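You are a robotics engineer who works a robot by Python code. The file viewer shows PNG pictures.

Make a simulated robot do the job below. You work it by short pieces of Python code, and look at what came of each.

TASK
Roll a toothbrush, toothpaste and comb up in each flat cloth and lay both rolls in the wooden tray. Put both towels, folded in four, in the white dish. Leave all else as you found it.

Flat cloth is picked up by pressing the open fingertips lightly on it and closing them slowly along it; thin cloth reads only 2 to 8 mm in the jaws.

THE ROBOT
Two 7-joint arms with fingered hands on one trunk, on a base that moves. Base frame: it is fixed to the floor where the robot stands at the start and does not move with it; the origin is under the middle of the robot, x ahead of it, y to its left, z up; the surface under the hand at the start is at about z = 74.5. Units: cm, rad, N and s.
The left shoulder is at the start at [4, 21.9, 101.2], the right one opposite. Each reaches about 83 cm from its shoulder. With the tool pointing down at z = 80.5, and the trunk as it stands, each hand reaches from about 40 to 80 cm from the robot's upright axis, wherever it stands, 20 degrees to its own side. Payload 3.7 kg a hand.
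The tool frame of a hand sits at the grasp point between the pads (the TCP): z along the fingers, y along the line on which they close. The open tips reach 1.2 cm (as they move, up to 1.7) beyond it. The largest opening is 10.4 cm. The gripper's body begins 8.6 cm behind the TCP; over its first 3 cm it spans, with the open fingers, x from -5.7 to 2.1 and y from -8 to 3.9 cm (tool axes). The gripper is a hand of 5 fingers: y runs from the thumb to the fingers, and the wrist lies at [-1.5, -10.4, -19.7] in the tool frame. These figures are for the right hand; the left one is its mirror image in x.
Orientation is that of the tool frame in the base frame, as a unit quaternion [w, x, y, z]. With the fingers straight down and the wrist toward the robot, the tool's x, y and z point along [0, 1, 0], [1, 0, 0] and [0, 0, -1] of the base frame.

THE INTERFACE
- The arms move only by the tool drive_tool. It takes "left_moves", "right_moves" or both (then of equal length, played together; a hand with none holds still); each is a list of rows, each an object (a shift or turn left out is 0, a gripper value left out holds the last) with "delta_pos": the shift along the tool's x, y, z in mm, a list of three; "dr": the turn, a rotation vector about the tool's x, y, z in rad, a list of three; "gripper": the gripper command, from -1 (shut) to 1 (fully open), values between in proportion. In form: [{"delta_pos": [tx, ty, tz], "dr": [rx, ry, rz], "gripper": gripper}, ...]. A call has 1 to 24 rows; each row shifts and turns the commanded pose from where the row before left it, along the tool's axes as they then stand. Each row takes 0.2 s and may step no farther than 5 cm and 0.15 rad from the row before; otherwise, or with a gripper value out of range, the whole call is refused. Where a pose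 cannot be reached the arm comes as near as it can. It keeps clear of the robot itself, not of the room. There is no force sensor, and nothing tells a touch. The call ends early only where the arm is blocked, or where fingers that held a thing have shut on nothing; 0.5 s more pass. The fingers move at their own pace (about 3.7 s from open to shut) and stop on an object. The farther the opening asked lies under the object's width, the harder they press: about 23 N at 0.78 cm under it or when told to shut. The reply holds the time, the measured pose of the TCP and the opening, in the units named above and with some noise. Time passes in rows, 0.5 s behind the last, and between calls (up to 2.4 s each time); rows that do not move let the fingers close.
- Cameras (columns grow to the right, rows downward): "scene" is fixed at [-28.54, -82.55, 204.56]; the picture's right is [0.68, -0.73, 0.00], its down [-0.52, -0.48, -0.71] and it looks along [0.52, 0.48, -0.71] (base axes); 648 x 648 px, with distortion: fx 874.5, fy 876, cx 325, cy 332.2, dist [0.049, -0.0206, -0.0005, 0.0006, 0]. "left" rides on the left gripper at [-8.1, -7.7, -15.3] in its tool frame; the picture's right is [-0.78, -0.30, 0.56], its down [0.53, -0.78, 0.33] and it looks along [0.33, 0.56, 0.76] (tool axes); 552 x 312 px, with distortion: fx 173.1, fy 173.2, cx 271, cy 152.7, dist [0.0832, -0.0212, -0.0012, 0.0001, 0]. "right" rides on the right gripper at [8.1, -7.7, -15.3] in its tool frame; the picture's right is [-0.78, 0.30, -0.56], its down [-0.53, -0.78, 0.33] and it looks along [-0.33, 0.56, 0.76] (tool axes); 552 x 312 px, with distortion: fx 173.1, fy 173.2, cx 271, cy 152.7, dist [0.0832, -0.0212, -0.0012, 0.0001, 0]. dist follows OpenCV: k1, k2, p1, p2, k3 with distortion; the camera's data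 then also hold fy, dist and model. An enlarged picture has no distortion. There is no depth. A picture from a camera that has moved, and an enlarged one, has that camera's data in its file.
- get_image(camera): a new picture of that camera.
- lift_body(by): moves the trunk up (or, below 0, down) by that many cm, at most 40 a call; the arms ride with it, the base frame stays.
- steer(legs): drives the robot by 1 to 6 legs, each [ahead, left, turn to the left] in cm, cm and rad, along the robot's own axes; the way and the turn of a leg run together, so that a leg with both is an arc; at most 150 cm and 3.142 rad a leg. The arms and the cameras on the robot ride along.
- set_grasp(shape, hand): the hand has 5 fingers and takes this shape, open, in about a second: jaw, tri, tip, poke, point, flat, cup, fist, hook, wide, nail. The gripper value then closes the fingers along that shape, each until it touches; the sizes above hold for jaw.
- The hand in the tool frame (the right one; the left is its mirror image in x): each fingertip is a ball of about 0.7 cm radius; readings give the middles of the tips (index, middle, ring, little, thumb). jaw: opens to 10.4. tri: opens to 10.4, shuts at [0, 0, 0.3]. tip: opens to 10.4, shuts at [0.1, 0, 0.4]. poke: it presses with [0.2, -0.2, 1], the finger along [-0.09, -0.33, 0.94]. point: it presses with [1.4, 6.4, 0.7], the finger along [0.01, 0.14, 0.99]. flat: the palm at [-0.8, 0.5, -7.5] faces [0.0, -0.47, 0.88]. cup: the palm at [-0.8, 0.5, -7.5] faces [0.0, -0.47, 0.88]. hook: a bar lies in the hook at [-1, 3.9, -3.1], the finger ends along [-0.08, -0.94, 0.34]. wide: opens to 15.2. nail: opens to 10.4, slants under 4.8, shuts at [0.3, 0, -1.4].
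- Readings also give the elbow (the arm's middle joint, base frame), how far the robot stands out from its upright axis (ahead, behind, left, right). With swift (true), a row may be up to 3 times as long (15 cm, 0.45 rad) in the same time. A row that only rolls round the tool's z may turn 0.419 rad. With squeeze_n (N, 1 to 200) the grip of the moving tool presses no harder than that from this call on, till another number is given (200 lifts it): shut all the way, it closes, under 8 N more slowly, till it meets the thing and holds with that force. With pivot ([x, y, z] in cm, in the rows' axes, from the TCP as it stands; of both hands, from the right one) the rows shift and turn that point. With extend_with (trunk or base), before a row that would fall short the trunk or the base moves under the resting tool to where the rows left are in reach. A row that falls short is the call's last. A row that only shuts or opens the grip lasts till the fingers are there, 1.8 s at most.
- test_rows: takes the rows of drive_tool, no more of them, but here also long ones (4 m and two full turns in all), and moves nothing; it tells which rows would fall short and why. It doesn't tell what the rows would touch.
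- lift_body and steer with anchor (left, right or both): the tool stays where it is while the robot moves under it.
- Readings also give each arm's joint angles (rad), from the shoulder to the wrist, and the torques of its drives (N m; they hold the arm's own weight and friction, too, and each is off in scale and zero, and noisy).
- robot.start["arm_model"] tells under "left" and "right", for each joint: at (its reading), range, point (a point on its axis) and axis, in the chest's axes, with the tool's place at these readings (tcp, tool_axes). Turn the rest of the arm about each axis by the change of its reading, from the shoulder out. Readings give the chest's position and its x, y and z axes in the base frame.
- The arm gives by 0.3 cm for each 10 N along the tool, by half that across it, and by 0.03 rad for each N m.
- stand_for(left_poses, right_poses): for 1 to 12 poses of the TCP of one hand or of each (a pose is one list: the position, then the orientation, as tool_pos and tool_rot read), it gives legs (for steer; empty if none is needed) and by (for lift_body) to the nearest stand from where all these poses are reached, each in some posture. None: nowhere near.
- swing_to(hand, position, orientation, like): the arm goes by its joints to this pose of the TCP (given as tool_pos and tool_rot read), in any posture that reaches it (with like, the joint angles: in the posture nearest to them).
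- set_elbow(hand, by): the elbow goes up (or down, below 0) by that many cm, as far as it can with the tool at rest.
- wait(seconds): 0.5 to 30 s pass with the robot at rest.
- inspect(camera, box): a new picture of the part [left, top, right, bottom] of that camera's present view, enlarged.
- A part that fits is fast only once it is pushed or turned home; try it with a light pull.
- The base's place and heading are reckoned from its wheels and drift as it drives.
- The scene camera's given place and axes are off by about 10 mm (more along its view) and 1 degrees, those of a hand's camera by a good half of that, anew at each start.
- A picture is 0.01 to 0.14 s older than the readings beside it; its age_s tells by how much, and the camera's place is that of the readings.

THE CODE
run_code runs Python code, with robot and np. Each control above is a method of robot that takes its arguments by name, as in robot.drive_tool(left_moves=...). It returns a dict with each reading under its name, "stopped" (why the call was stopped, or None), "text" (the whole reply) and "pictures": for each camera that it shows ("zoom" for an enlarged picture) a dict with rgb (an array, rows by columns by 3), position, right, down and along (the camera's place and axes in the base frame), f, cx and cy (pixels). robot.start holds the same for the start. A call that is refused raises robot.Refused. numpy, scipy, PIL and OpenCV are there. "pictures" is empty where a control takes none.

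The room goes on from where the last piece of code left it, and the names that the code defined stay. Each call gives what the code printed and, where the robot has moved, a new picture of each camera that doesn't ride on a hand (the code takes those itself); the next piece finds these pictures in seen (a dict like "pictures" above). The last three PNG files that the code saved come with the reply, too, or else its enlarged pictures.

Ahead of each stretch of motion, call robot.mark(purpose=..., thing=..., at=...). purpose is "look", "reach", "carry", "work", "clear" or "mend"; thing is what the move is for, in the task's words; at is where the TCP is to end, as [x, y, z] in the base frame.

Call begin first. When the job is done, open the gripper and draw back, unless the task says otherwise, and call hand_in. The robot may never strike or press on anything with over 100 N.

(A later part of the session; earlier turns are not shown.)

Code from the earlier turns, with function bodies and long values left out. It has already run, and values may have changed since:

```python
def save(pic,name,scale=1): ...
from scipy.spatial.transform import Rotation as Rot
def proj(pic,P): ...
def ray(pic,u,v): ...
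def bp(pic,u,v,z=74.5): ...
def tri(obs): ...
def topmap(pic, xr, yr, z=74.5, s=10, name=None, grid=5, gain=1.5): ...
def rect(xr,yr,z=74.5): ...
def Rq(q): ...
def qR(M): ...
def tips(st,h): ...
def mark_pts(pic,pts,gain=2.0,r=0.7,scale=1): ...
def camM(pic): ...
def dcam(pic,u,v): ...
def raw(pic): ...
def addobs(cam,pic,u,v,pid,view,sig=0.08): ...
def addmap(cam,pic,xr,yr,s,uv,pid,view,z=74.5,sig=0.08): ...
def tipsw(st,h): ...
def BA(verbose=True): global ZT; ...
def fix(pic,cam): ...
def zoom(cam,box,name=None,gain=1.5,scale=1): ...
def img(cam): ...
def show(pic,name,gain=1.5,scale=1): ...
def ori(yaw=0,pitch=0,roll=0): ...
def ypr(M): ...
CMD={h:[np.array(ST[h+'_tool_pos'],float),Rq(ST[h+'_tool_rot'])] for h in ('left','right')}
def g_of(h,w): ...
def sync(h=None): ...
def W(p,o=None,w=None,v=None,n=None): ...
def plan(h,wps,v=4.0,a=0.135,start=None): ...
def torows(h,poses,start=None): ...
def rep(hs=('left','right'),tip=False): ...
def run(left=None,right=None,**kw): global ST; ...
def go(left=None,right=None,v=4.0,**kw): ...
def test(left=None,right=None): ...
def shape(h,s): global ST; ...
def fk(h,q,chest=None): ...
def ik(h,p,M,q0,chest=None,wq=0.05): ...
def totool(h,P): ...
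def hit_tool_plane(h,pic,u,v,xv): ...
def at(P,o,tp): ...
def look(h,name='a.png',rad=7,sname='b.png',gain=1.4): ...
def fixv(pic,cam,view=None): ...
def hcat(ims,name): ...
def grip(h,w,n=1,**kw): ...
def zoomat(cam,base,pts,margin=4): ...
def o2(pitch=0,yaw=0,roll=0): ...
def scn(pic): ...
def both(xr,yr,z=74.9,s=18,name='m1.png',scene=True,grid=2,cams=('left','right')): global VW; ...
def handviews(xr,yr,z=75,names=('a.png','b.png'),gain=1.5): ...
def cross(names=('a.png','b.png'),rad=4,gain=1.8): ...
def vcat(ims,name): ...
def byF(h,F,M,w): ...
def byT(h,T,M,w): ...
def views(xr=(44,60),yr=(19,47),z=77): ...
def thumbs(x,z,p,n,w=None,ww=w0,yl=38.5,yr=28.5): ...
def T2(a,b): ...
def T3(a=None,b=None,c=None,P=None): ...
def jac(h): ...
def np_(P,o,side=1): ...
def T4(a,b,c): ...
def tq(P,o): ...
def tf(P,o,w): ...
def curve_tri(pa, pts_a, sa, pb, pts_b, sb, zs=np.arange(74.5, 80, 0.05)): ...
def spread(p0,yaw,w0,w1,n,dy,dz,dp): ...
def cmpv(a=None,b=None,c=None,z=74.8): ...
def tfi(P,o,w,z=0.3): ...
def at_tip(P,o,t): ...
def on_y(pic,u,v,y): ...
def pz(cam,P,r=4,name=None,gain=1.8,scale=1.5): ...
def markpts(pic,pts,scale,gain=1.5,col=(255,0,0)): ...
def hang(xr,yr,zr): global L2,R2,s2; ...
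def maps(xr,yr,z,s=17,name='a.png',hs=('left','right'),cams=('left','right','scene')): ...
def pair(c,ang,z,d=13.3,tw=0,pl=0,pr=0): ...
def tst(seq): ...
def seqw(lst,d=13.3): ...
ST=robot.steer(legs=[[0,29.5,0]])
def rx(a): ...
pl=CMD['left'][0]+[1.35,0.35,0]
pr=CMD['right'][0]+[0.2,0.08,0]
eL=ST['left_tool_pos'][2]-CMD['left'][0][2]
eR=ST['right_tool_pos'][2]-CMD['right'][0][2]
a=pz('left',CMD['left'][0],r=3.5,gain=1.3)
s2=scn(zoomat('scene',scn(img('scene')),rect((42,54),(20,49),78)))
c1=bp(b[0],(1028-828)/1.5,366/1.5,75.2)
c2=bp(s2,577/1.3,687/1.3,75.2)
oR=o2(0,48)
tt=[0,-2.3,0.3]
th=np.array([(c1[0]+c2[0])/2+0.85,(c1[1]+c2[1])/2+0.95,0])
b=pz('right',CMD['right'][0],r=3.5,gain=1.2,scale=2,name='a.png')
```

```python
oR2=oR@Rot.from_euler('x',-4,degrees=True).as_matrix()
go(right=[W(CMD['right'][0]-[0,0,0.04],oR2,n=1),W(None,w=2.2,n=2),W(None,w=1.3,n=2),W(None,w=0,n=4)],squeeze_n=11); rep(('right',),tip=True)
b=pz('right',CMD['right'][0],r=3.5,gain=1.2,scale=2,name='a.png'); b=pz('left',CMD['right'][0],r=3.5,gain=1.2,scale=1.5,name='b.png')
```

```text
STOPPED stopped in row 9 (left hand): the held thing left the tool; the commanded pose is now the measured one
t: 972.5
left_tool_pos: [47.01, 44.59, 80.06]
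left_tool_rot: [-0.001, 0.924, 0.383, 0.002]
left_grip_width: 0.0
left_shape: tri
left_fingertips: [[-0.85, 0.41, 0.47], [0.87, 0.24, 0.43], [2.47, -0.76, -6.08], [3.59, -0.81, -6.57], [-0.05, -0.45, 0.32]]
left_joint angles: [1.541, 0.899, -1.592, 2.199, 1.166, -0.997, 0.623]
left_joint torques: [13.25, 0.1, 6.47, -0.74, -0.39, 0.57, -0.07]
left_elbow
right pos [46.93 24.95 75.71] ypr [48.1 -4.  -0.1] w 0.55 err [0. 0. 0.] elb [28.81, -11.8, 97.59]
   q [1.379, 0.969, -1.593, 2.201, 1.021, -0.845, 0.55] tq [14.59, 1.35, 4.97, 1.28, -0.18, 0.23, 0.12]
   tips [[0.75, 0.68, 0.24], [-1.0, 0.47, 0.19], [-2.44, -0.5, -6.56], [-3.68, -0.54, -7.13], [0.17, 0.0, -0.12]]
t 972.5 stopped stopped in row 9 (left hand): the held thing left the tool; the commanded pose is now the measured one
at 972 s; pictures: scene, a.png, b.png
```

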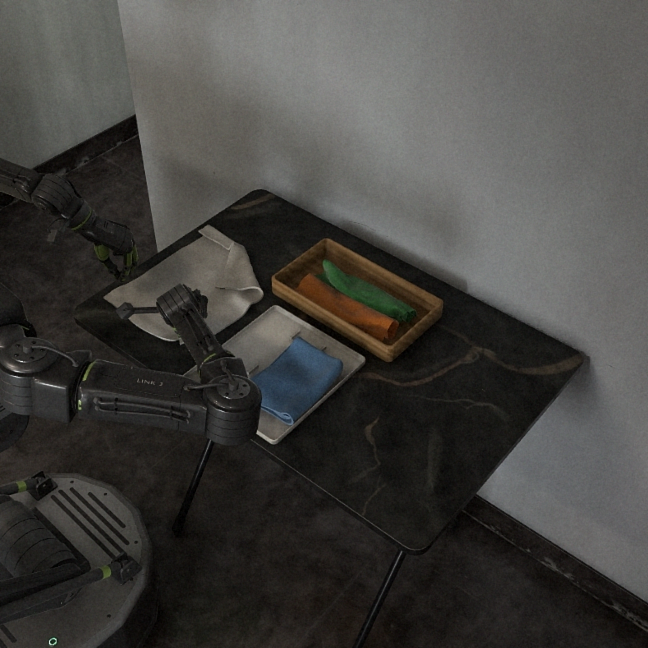

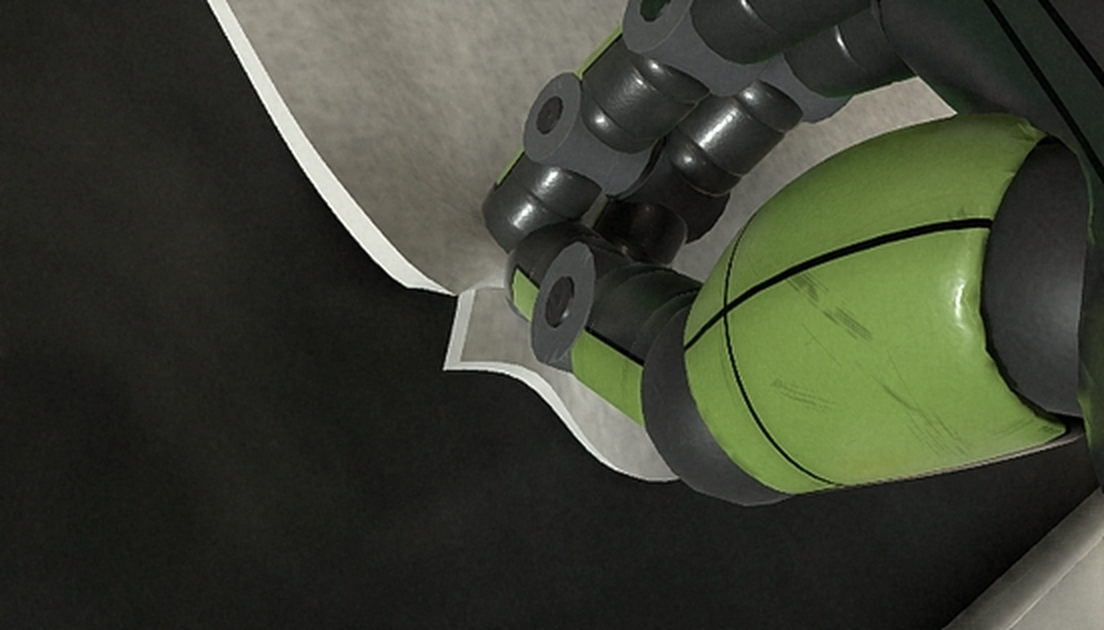

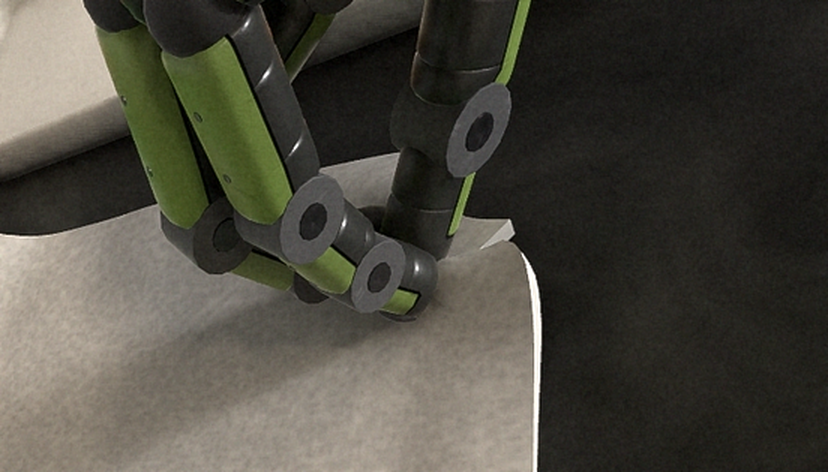

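```python
robot.mark(purpose='mend',thing='grey towel',at=[46,44.5,76.1])
p=CMD['right'][0].copy()
go(left=[W(None,w=2.85,n=4),W([46.5,44.5,80],o2(0,-25),n=3),W([46,44.5,79.8],o2(0,-10),n=2)],right=[W(p,w=2.85,n=4),W(p+[0,0,2.5],o2(0,36),n=2),W([46.5,24,79.3],o2(0,12),n=3)]); rep(tip=True)
maps((38,60),(17,51),75.2,s=17,name='m1.png')
```

```text
left pos [45.98 44.5  79.82] ypr [-10.   -0.4  -0.2] w 2.92 err [-0.02  0.    0.02] elb [34.02, 77.17, 99.89]
   q [1.513, 0.75, -1.581, 2.332, 0.859, -1.463, 1.445] tq [13.5, -0.18, 5.81, -0.84, -0.71, -0.01, -0.07]
   tips [[-0.98, 2.15, 0.4], [0.8, 2.11, 0.46], [2.51, -0.68, -5.64], [3.61, -0.91, -6.23], [0.01, -2.12, 0.36]]
right pos [46.49 23.99 79.24] ypr [11.9 -0.5  0.1] w 2.85 err [-0.01 -0.01 -0.06] elb [32.3, -8.71, 98.09]
   q [1.422, 0.826, -1.504, 2.332, 0.836, -1.433, 1.326] tq [16.28, -0.39, 5.28, 1.2, -0.85, 0.13, 0.19]
   tips [[0.91, 2.13, 0.39], [-0.73, 2.1, 0.17], [-2.45, -0.68, -5.63], [-3.77, -0.82, -6.2], [0.07, -2.14, 0.31]]
t 975.4 stopped None
at 975 s; pictures: scene, m1.png
```

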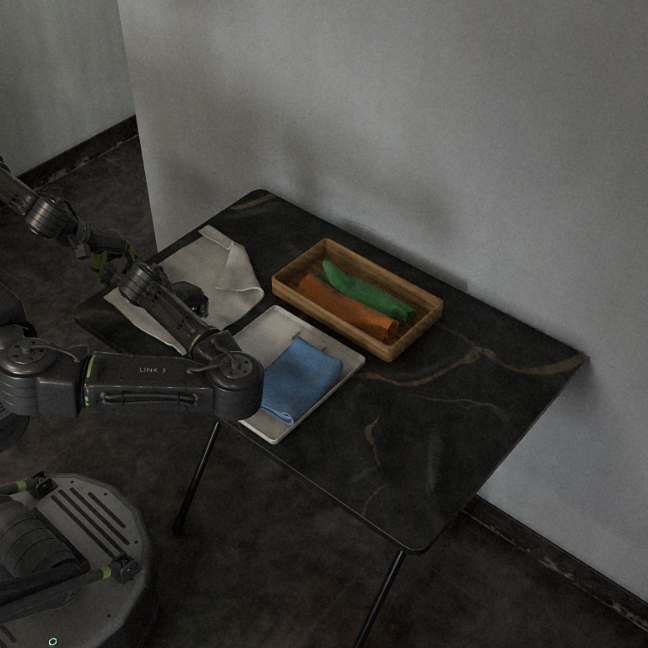

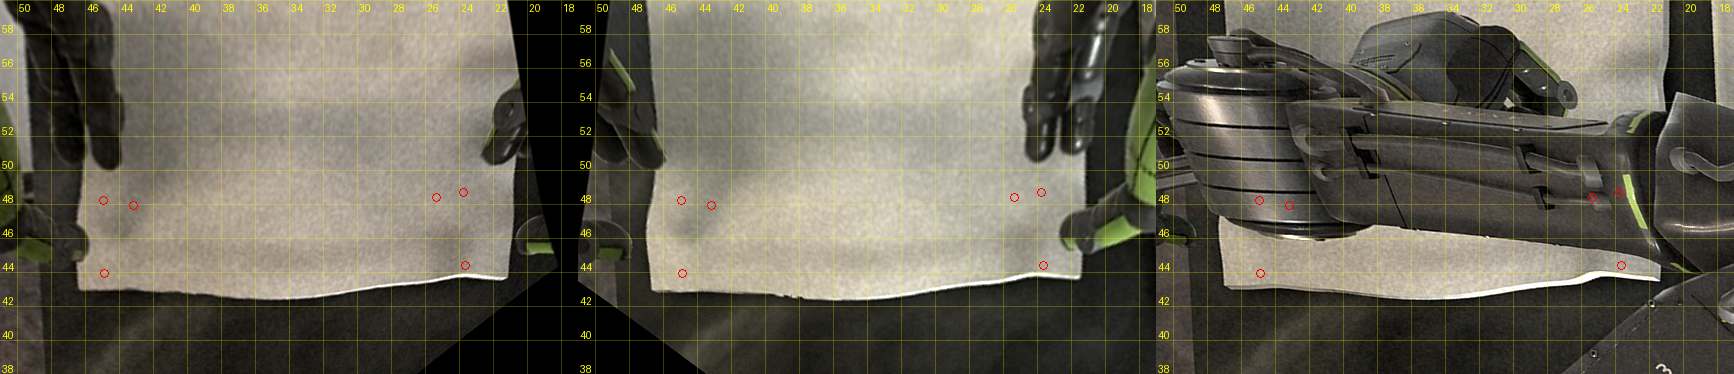

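```python
go(left=[W([45.75,44.2,77.3],n=2),W([45.75,44.2,76.08],n=2)],right=[W([46.3,24.0,76.9],n=2),W([46.3,24.0,75.65],n=2)]); rep(tip=True)
eL=ST['left_tool_pos'][2]-CMD['left'][0][2]; eR=ST['right_tool_pos'][2]-CMD['right'][0][2]
if 0.1<eL<0.45 and 0.08<eR<0.45:
    cl=[W(None,w=1.5,n=3),W(None,w=0,n=4)]; go(left=cl,right=cl,squeeze_n=11); rep(tip=True)
a=pz('left',CMD['left'][0],r=3.5,gain=1.3); b=pz('right',CMD['left'][0],r=3.5,gain=1.2); hcat([a[1],b[1]],'a.png')
a=pz('right',CMD['right'][0],r=3.5,gain=1.3); b=pz('left',CMD['right'][0],r=3.5,gain=1.2); hcat([a[1],b[1]],'b.png')
```

```text
left pos [45.75 44.21 76.24] ypr [-10.1  -0.1   0.1] w 2.94 err [0.   0.01 0.16] elb [34.1, 76.8, 97.7]
   q [1.429, 0.733, -1.635, 2.311, 0.742, -1.438, 1.468] tq [12.24, 0.99, 4.69, -0.24, -0.55, 0.03, -0.06]
   tips [[-0.98, 2.15, 0.4], [0.8, 2.11, 0.46], [2.51, -0.68, -5.64], [3.61, -0.91, -6.23], [0.01, -2.12, 0.36]]
right pos [46.33 24.07 75.82] ypr [12.  -0.5 -0.1] w 2.88 err [0.03 0.07 0.17] elb [32.09, -8.62, 96.48]
   q [1.358, 0.822, -1.574, 2.316, 0.719, -1.386, 1.356] tq [13.81, -0.57, 3.93, 1.4, -0.14, 0.25, 0.16]
   tips [[0.91, 2.13, 0.39], [-0.87, 2.09, 0.28], [-2.45, -0.68, -5.63], [-3.77, -0.82, -6.2], [0.02, -2.31, 0.28]]
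t 976.6 stopped None
left pos [45.77 44.22 76.18] ypr [-10.1  -0.1   0.1] w 0.79 err [0.02 0.02 0.1 ] elb [34.11, 76.69, 97.71]
   q [1.429, 0.73, -1.635, 2.309, 0.744, -1.438, 1.468] tq [12.04, 0.38, 4.96, -0.33, -0.61, -0.18, -0.05]
   tips [[-0.95, 0.85, 0.37], [0.8, 0.89, 0.33], [2.55, -0.42, -6.5], [3.68, -0.62, -7.04], [-0.08, -0.81, 0.2]]
right pos [46.39 24.12 75.78] ypr [12.1 -0.7  0.1] w 0.72 err [0.09 0.12 0.13] elb [32.1, -8.72, 96.49]
   q [1.358, 0.824, -1.574, 2.316, 0.717, -1.382, 1.356] tq [13.19, 1.9, 3.78, 1.47, -0.14, -0.38, 0.06]
   tips [[0.91, 0.81, 0.37], [-0.77, 0.84, 0.28], [-2.4, -0.53, -6.45], [-3.72, -0.55, -7.02], [0.12, -0.82, 0.14]]
t 979.1 stopped None
at 979 s; pictures: scene, a.png, b.png
```

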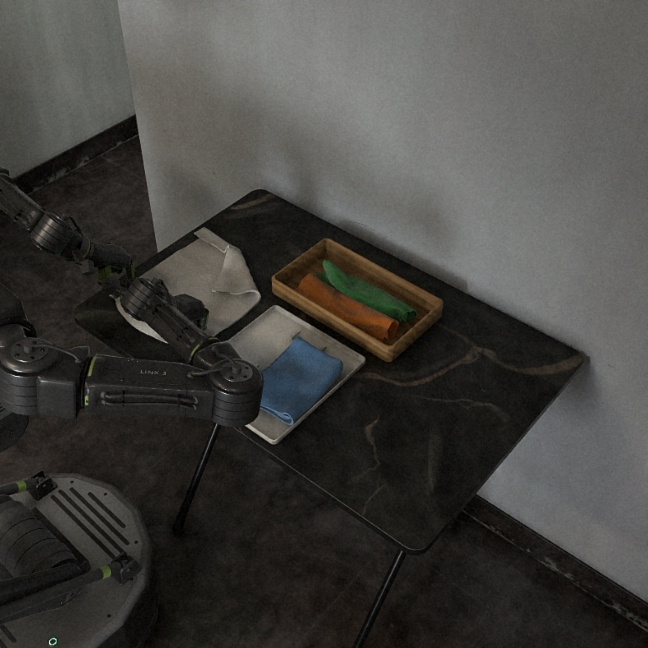

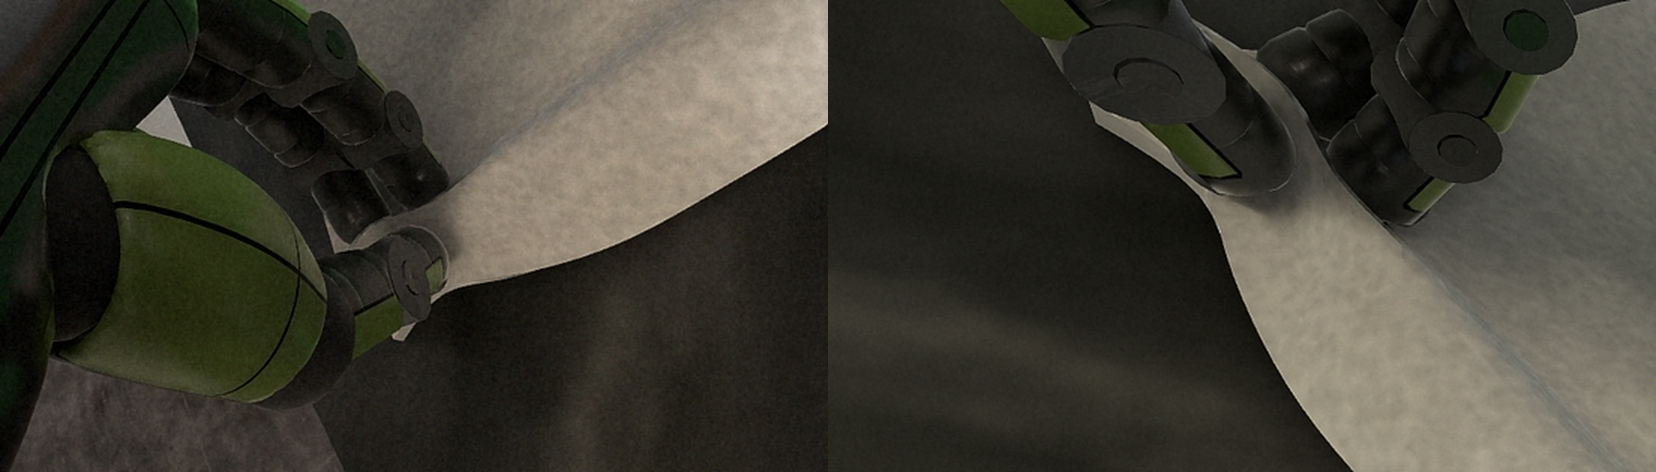

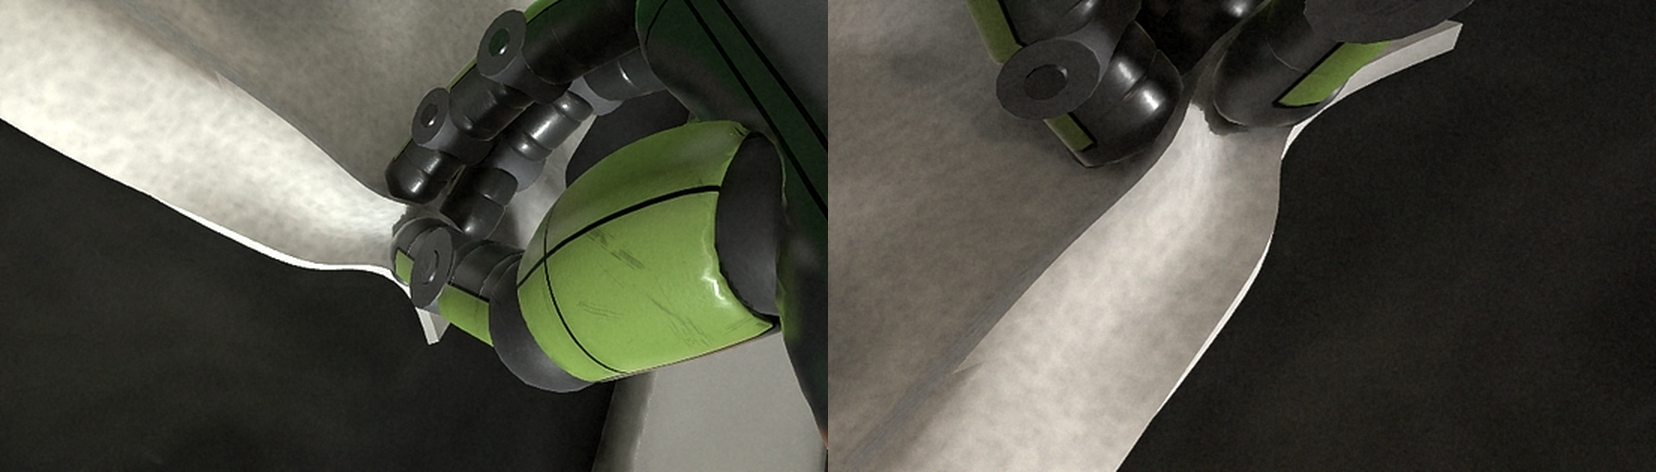

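```python
Lw=[W([45.9,44.2,78.5],o2(0,-9),n=2),W([47,44.1,90],o2(0,-8),n=5),W([47,44.0,103],o2(0,-8),n=5),W([45,43.9,112.3],o2(0,-8),n=5)]
Rw=[W([46.3,23.95,78.1],o2(0,11),n=2),W([47,23.7,89.6],o2(0,10),n=5),W([47,23.5,102.6],o2(0,10),n=5),W([45,23.4,111.9],o2(0,10),n=5)]
robot.mark(purpose='carry',thing='grey towel',at=[45,43.9,112.3])
go(left=Lw,right=Rw); rep()
hang((40,52),(19,50),(75,112))
```

```text
left pos [ 44.95  43.85 112.3 ] ypr [-8.2 -0.  -0.2] w 0.59 err [-0.05 -0.05 -0.  ] elb [31.01, 72.71, 118.71]
   q [2.229, 0.576, -1.281, 1.803, 1.686, -1.775, 1.134] tq [12.81, 0.05, 4.95, -4.28, -0.88, -0.15, -0.13]
right pos [ 44.88  23.41 111.85] ypr [10.  -0.1 -0.2] w 0.34 err [-0.12  0.01 -0.05] elb [30.42, -4.89, 117.1]
   q [2.19, 0.667, -1.237, 1.848, 1.682, -1.789, 1.058] tq [14.97, -3.06, 4.39, -2.85, -0.84, 0.02, 0.09]
t 983.1 stopped None
at 987 s; pictures: scene, a.png, b.png, c.png
```

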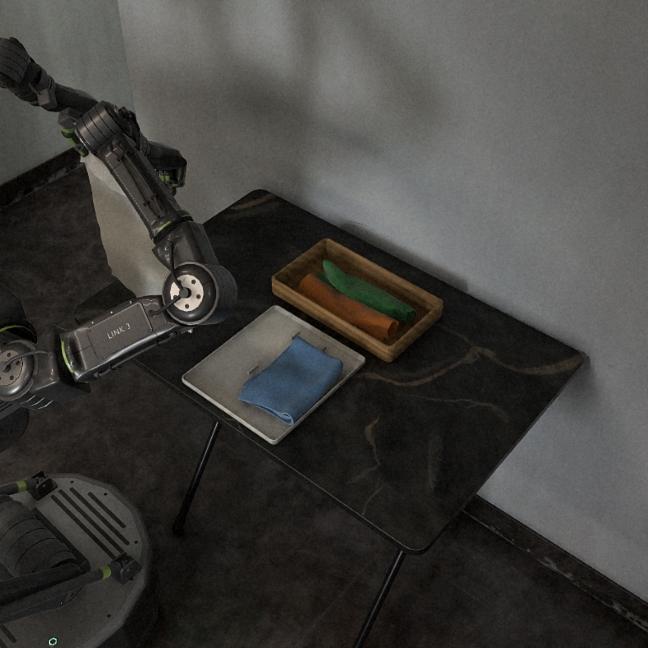

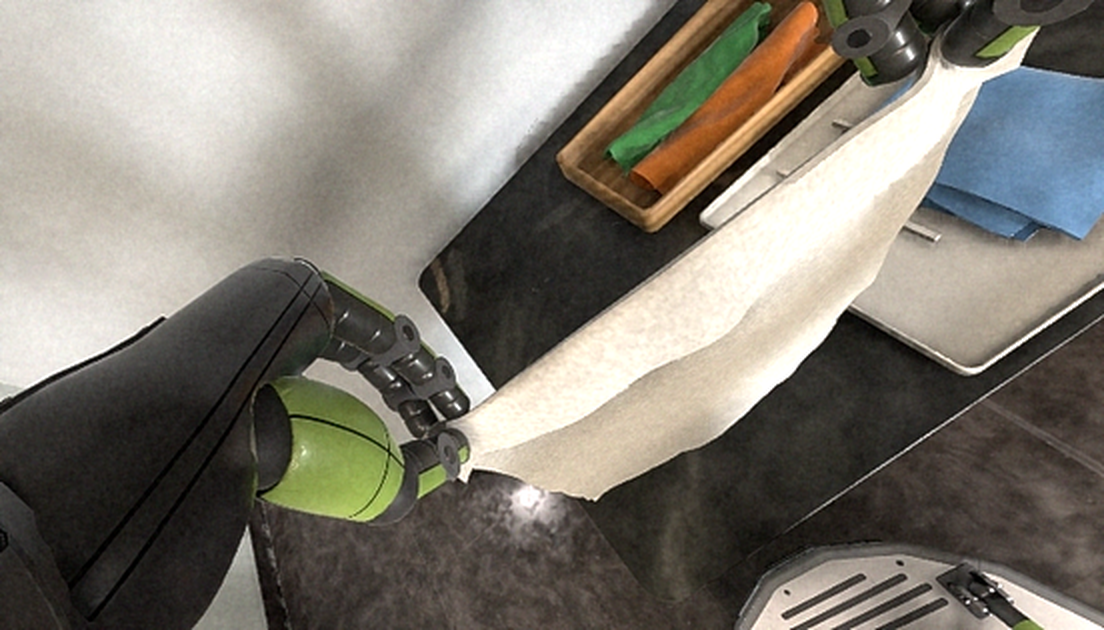

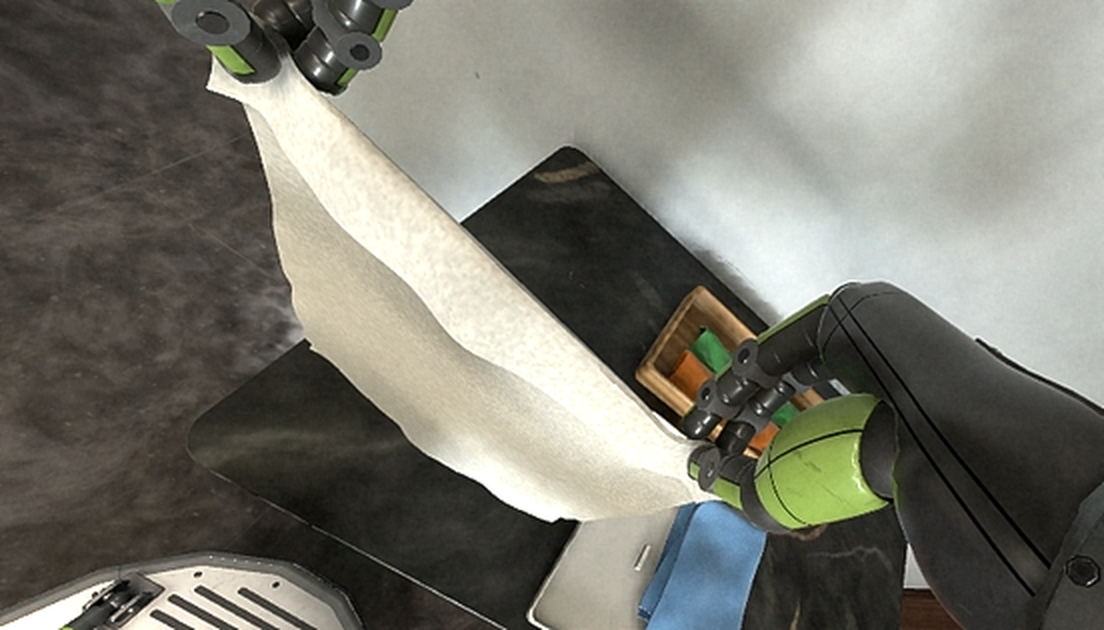

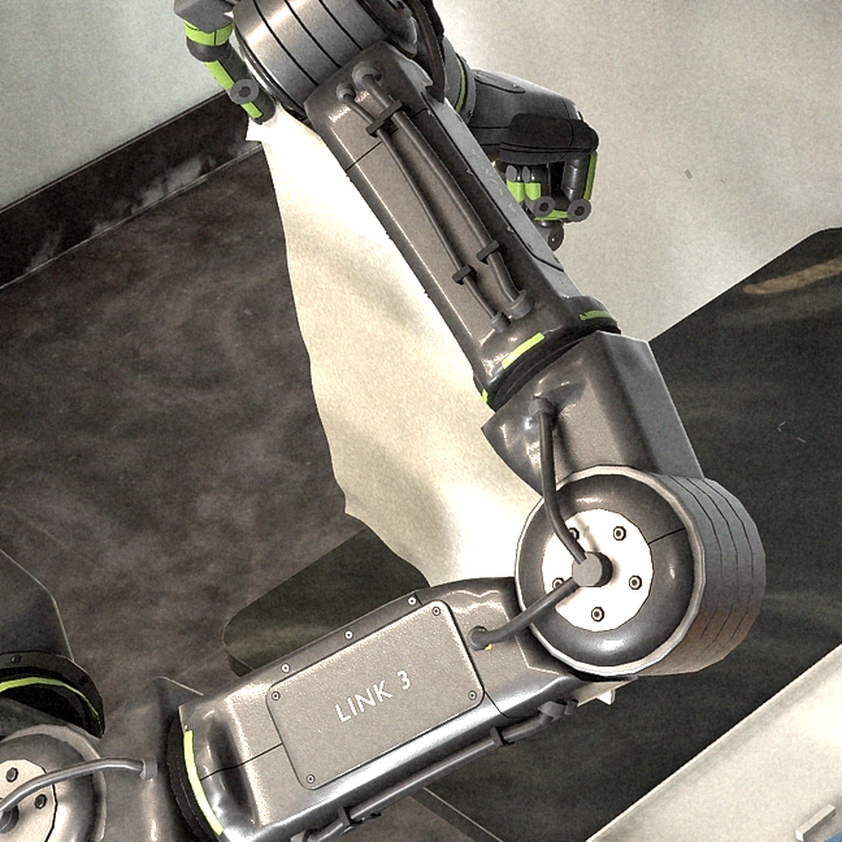

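```python
print('BL',T3((595,500),None,(345,513)),T3(None,(310,348),(345,513)))
P=[(45.6,108.9,45.4,3),(49.8,106.8,45.7,3),(56.3,100.9,45.8,4),(64.8,92.3,45.9,5),(72.5,83.5,46,5),(75.5,80,46,3)]
Lw=[W([x,y,z],o2(0,-8),n=n) for x,z,y,n in P]
Rw=[W([x,y-20.5,z-0.4],o2(0,10),n=n) for x,z,y,n in P]
robot.mark(purpose='work',thing='grey towel',at=[75.5,46,80])
go(left=Lw,right=Rw); rep()
maps((38,80),(17,52),75.2,s=14,name='m1.png')
s2=scn(zoomat('scene',scn(img('scene')),rect((42,80),(20,50),76))); show(s2,'c.png',1.4,1.3)
```

```text
BL (array([45.71, 46.5 , 79.97]), array([0.02, 0.02])) (array([46.09, 46.88, 79.54]), array([0.16, 0.16]))
left pos [75.49 45.96 79.91] ypr [-8.  -0.  -0.2] w 0.59 err [-0.01 -0.04 -0.09] elb [40.3, 64.7, 100.92]
   q [1.555, 0.307, -1.597, 0.944, 1.223, -0.976, 0.613] tq [21.71, 2.32, 5.01, -1.47, -0.76, 0.17, -0.11]
right pos [75.48 25.68 79.51] ypr [10.3 -0.2 -0.1] w 0.33 err [-0.02  0.18 -0.09] elb [40.5, 6.3, 100.1]
   q [1.524, 0.284, -1.546, 0.932, 1.19, -0.983, 0.574] tq [28.22, 2.19, 4.93, 0.04, -0.75, 0.24, 0.1]
t 991.6 stopped None
at 992 s; pictures: scene, m1.png, c.png
```

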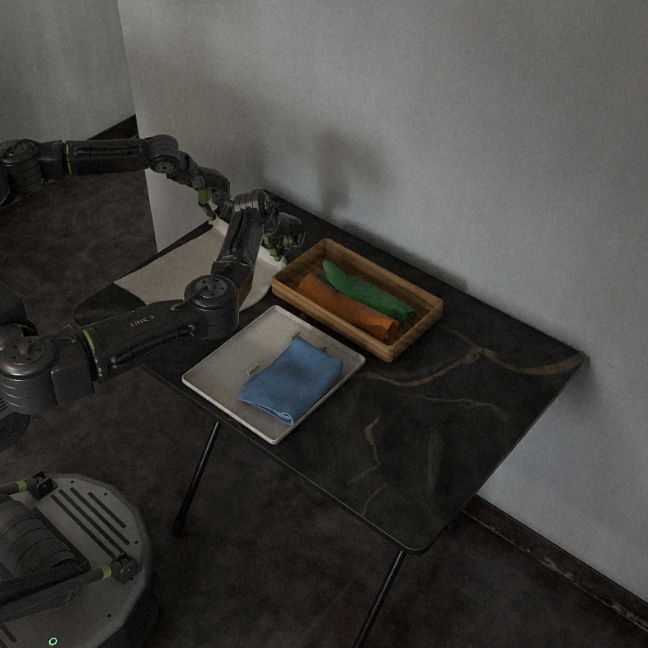

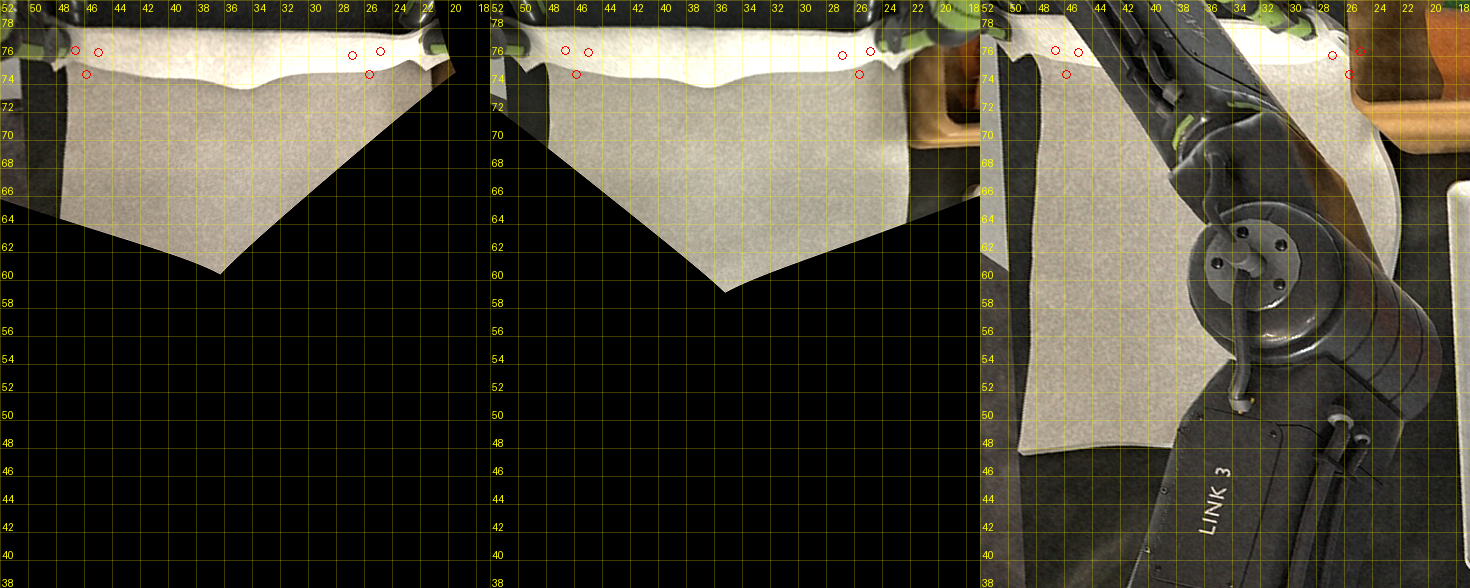

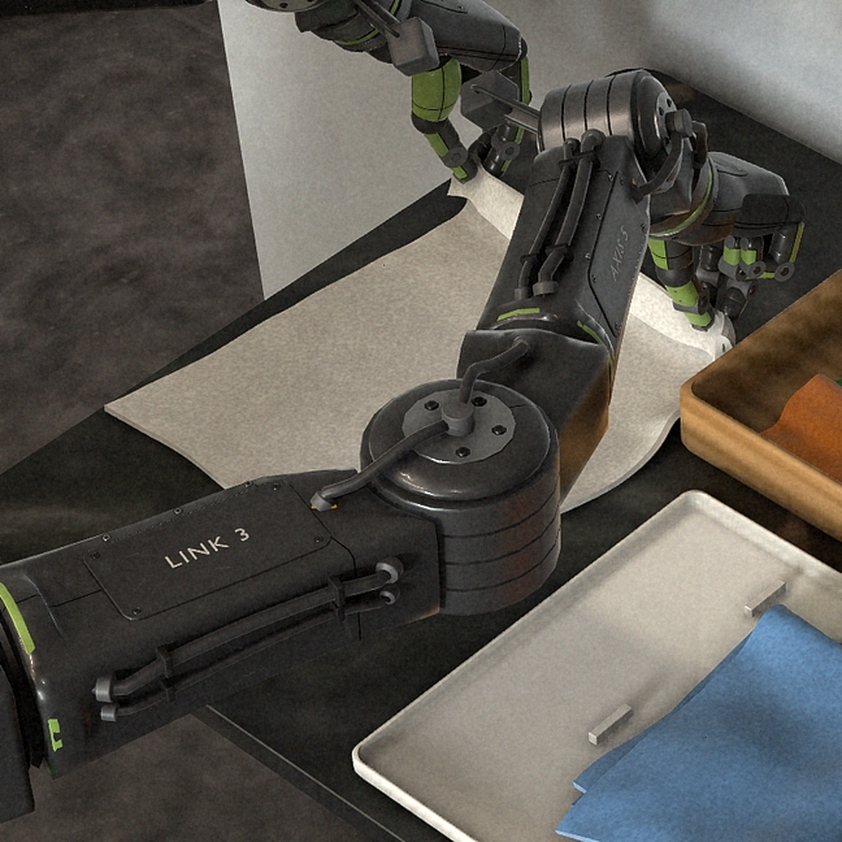

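```python
robot.mark(purpose='reach',thing='grey towel',at=[65.5,45.6,76.1])
go(left=[W([76.3,46,80],w=4.4,n=4),W([75,46,83.5],n=2),W([65.5,45.6,81],o2(0,-8),n=4)],right=[W([76.3,25.6,79.8],w=4.4,n=4),W([75,25.6,83.5],n=2),W([65.4,25.0,80.6],o2(0,10),n=4)]); rep(tip=True)
maps((42,84),(17,52),75.2,s=14,name='m1.png')
s2=scn(zoomat('scene',scn(img('scene')),rect((42,84),(20,50),76))); show(s2,'c.png',1.4,1.3)
hcat([show(img('left'),None,1.4,1.5),show(img('right'),None,1.4,1.5)],'a.png')
```

```text
left pos [65.48 45.55 81.09] ypr [-7.9 -0.1 -0.1] w 4.43 err [-0.02 -0.05  0.09] elb [37.52, 72.01, 101.8]
   q [1.593, 0.553, -1.614, 1.552, 1.063, -1.136, 0.986] tq [18.67, 0.05, 7.38, -0.77, -0.56, 0.31, -0.05]
   tips [[-0.84, 2.96, 0.37], [0.9, 2.9, 0.35], [2.44, -0.62, -5.54], [3.71, -0.84, -6.24], [-0.02, -3.04, 0.28]]
right pos [65.38 25.03 80.56] ypr [10.2 -0.2 -0.1] w 4.41 err [-0.02  0.03 -0.04] elb [37.5, -1.8, 101.31]
   q [1.574, 0.557, -1.602, 1.557, 1.056, -1.121, 0.949] tq [23.05, -1.47, 6.71, 0.18, -0.52, 0.6, 0.14]
   tips [[0.87, 2.94, 0.45], [-0.89, 2.87, 0.4], [-2.49, -0.7, -5.58], [-3.75, -0.81, -6.2], [0.01, -2.98, 0.33]]
t 995.1 stopped None
at 995 s; pictures: scene, m1.png, c.png, a.png
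```

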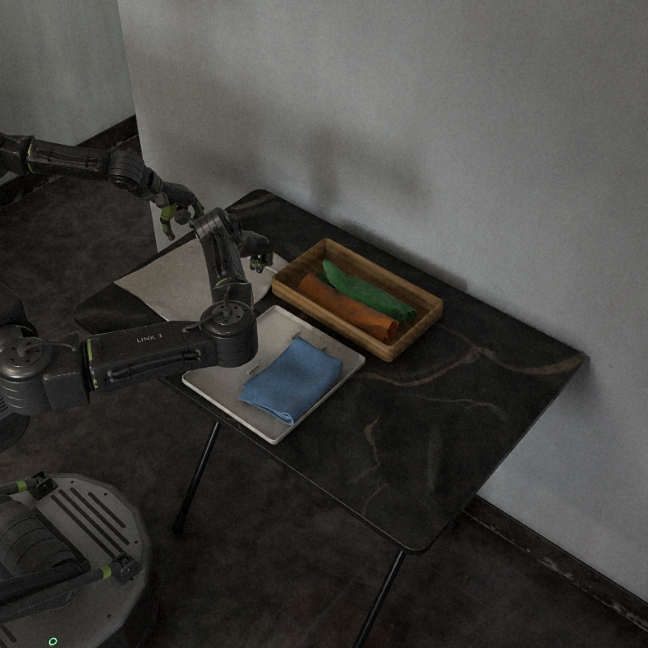

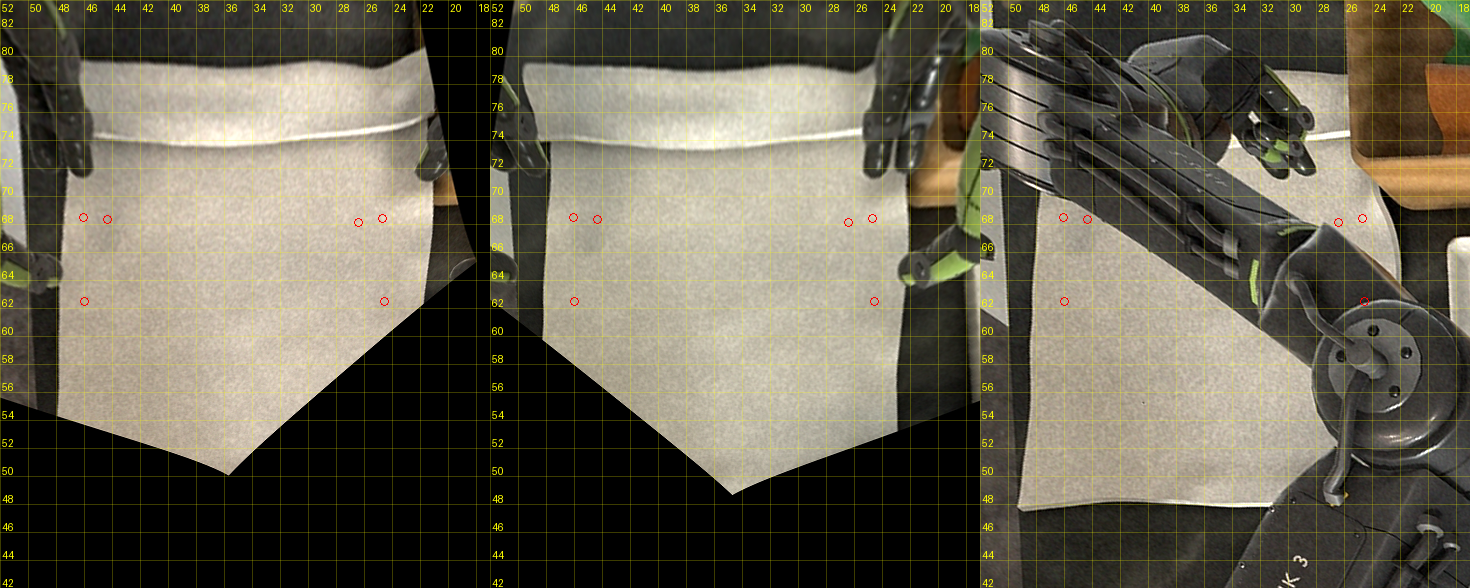

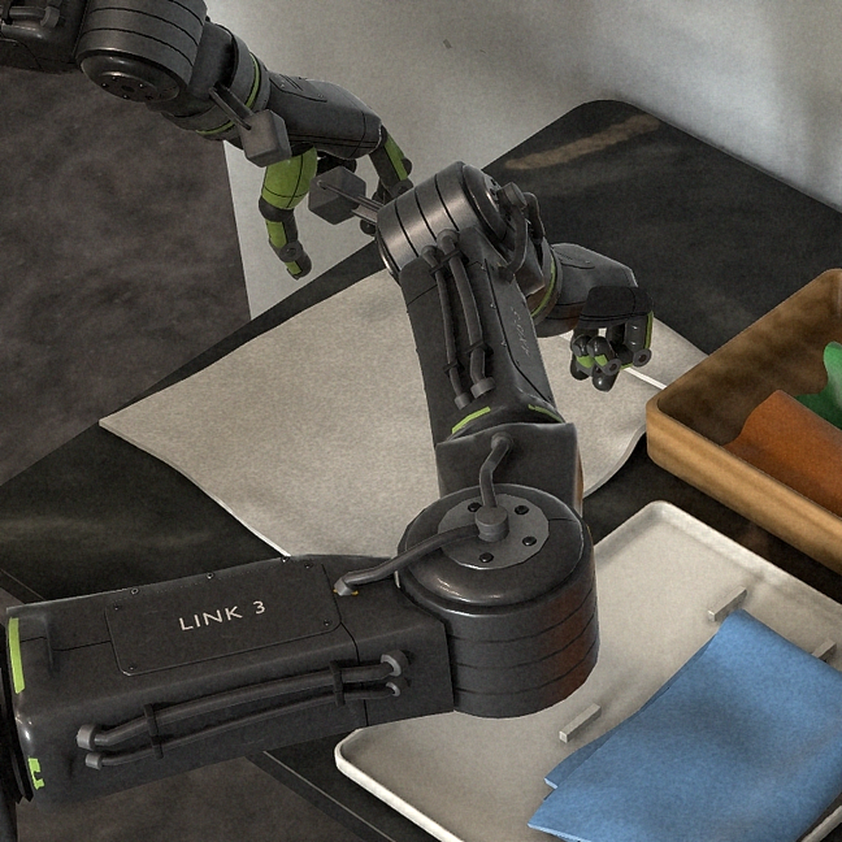

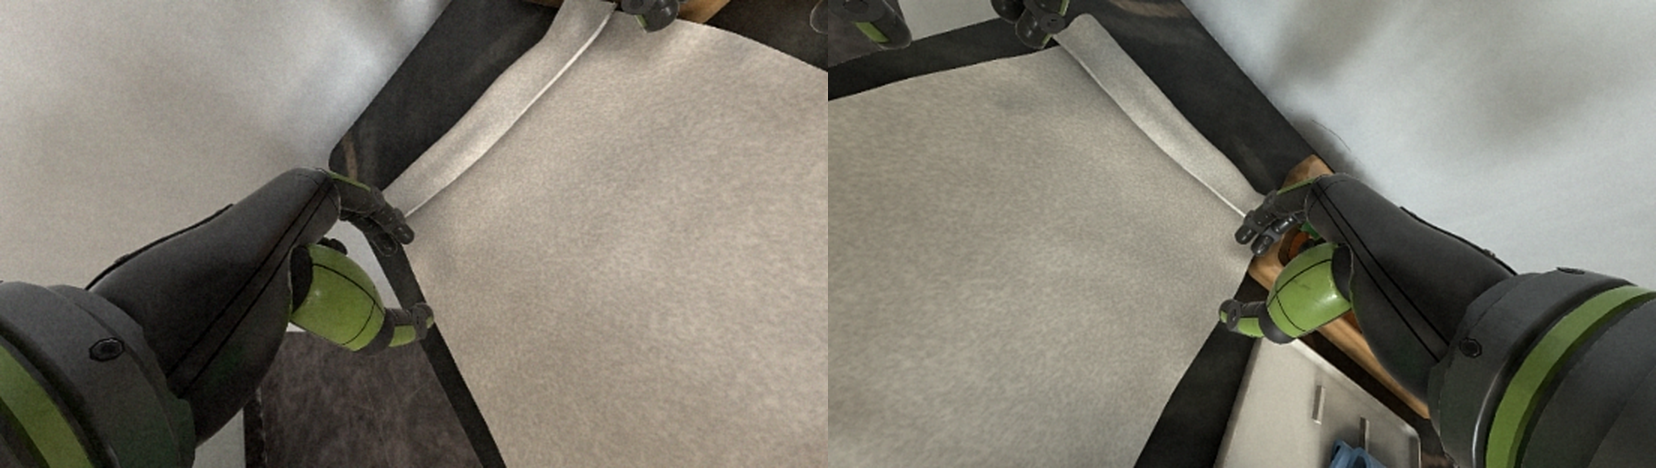

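```python
e=pz('scene',[68,23,80],r=6,gain=1.8,scale=1.4,name='a.png')
r=img('right'); l=img('left')
hcat([topmap(fixv(r,'right'),(62,80),(14,30),79,22,grid=2,gain=1.8),topmap(fixv(l,'left'),(62,80),(14,30),79,22,grid=2,gain=1.8),topmap(e[0],(62,80),(14,30),79,22,grid=2,gain=1.8)],'b.png')
print(tips(ST,'right').round(1))
```

```text
[[68.1 26.4 80.1]
 [68.4 24.7 80.2]
 [65.1 22.5 86.1]
 [65.2 21.2 86.8]
 [62.4 24.5 80.2]]
at 995 s; pictures: a.png, b.png
```

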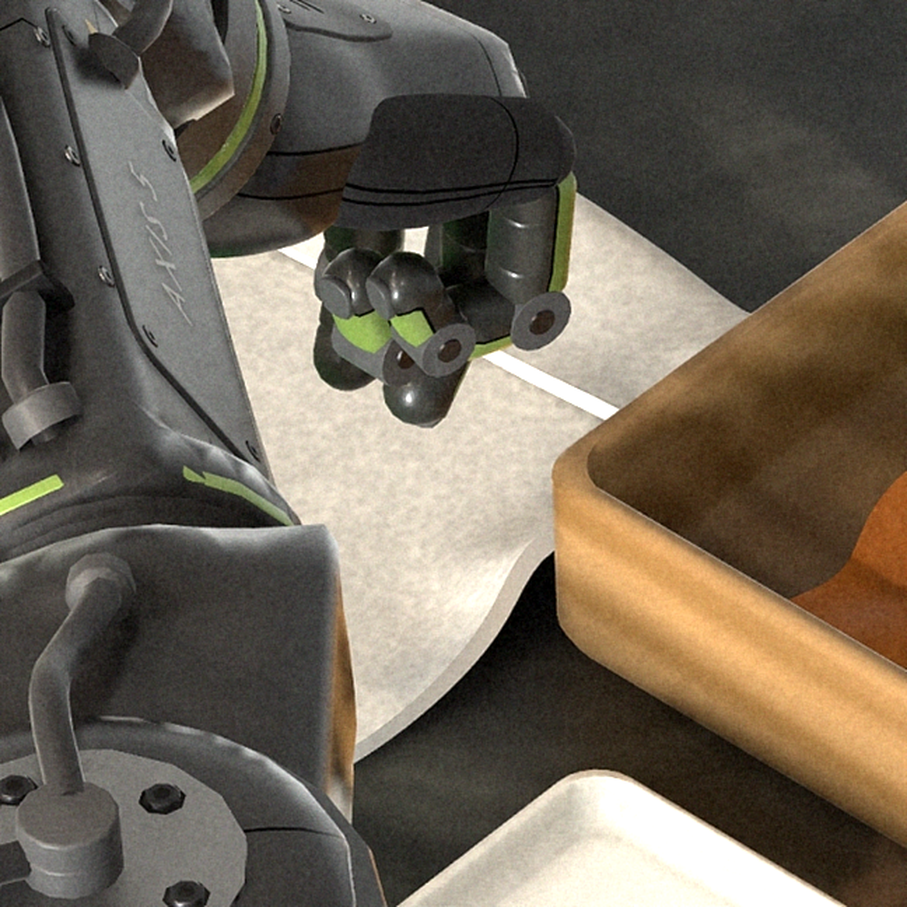

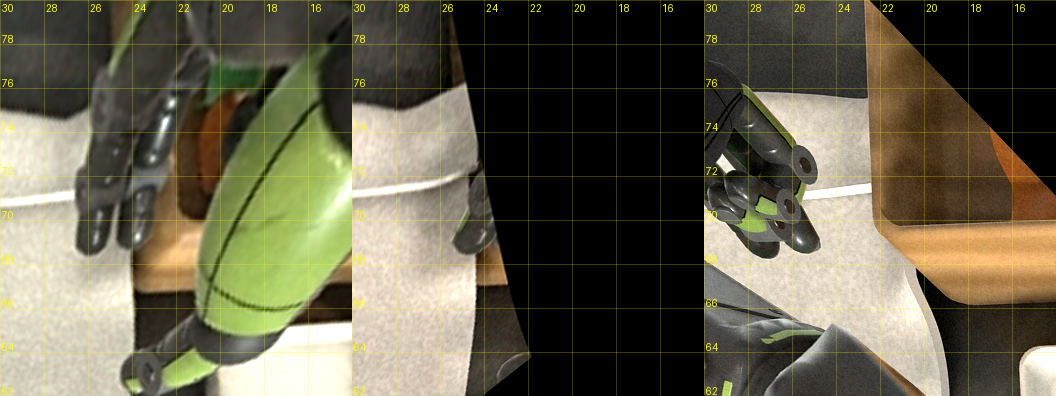

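```python
go(left=[W([65.4,45.5,77.4],o2(0,-9),n=2),W([65.4,45.5,76.08],n=2)],right=[W([65.2,25.3,77.0],o2(0,4),n=2),W([65.2,25.3,75.65],n=2)]); rep(tip=True)
eL=ST['left_tool_pos'][2]-CMD['left'][0][2]; eR=ST['right_tool_pos'][2]-CMD['right'][0][2]
if 0.1<eL<0.45 and 0.08<eR<0.45:
    cl=[W(None,w=3.4,n=2),W(None,w=2.2,n=2),W(None,w=0,n=5)]; go(left=cl,right=cl,squeeze_n=11); rep(tip=True)
hang((58,74),(21,49),(75,78))
```

```text
left pos [65.39 45.44 76.35] ypr [-8.8 -0.2 -0.1] w 4.44 err [-0.01 -0.06  0.27] elb [37.63, 71.8, 99.79]
   q [1.522, 0.546, -1.667, 1.538, 0.984, -1.049, 1.025] tq [16.08, -0.85, 5.91, -0.94, -0.22, 0.35, -0.1]
   tips [[-0.84, 2.96, 0.37], [0.9, 2.9, 0.35], [2.44, -0.62, -5.54], [3.71, -0.84, -6.24], [-0.02, -3.04, 0.28]]
right pos [65.18 25.35 75.84] ypr [ 4.1 -0.2 -0. ] w 4.41 err [-0.02  0.05  0.19] elb [37.99, -0.8, 99.0]
   q [1.494, 0.522, -1.641, 1.545, 0.925, -1.124, 1.126] tq [20.08, -1.76, 5.39, 0.45, -0.21, 0.47, 0.14]
   tips [[0.87, 2.94, 0.45], [-0.89, 2.87, 0.4], [-2.49, -0.7, -5.58], [-3.75, -0.81, -6.2], [-0.12, -2.94, 0.33]]
t 996.3 stopped None
left pos [65.37 45.43 76.32] ypr [-8.8 -0.1 -0.2] w 0.9 err [-0.03 -0.07  0.24] elb [37.63, 71.8, 99.79]
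   q [1.522, 0.546, -1.665, 1.538, 0.988, -1.051, 1.025] tq [16.96, 0.06, 5.82, -0.96, -0.44, 0.14, -0.09]
   tips [[-0.84, 0.99, 0.29], [0.92, 0.9, 0.21], [2.58, -0.43, -6.62], [3.7, -0.51, -6.96], [-0.14, -0.58, 0.07]]
right pos [65.18 25.35 75.8 ] ypr [ 4.2 -0.1  0.1] w 1.12 err [-0.02  0.05  0.15] elb [37.99, -0.8, 99.0]
   q [1.494, 0.522, -1.641, 1.545, 0.925, -1.124, 1.124] tq [20.79, -0.28, 5.4, 0.61, -0.34, 0.03, 0.11]
   tips [[0.74, 1.08, 0.27], [-0.96, 0.98, 0.31], [-2.5, -0.39, -6.56], [-3.69, -0.64, -6.89], [0.08, -0.73, 0.14]]
t 999.0 stopped None
at 999 s; pictures: scene, a.png, b.png, c.png
```

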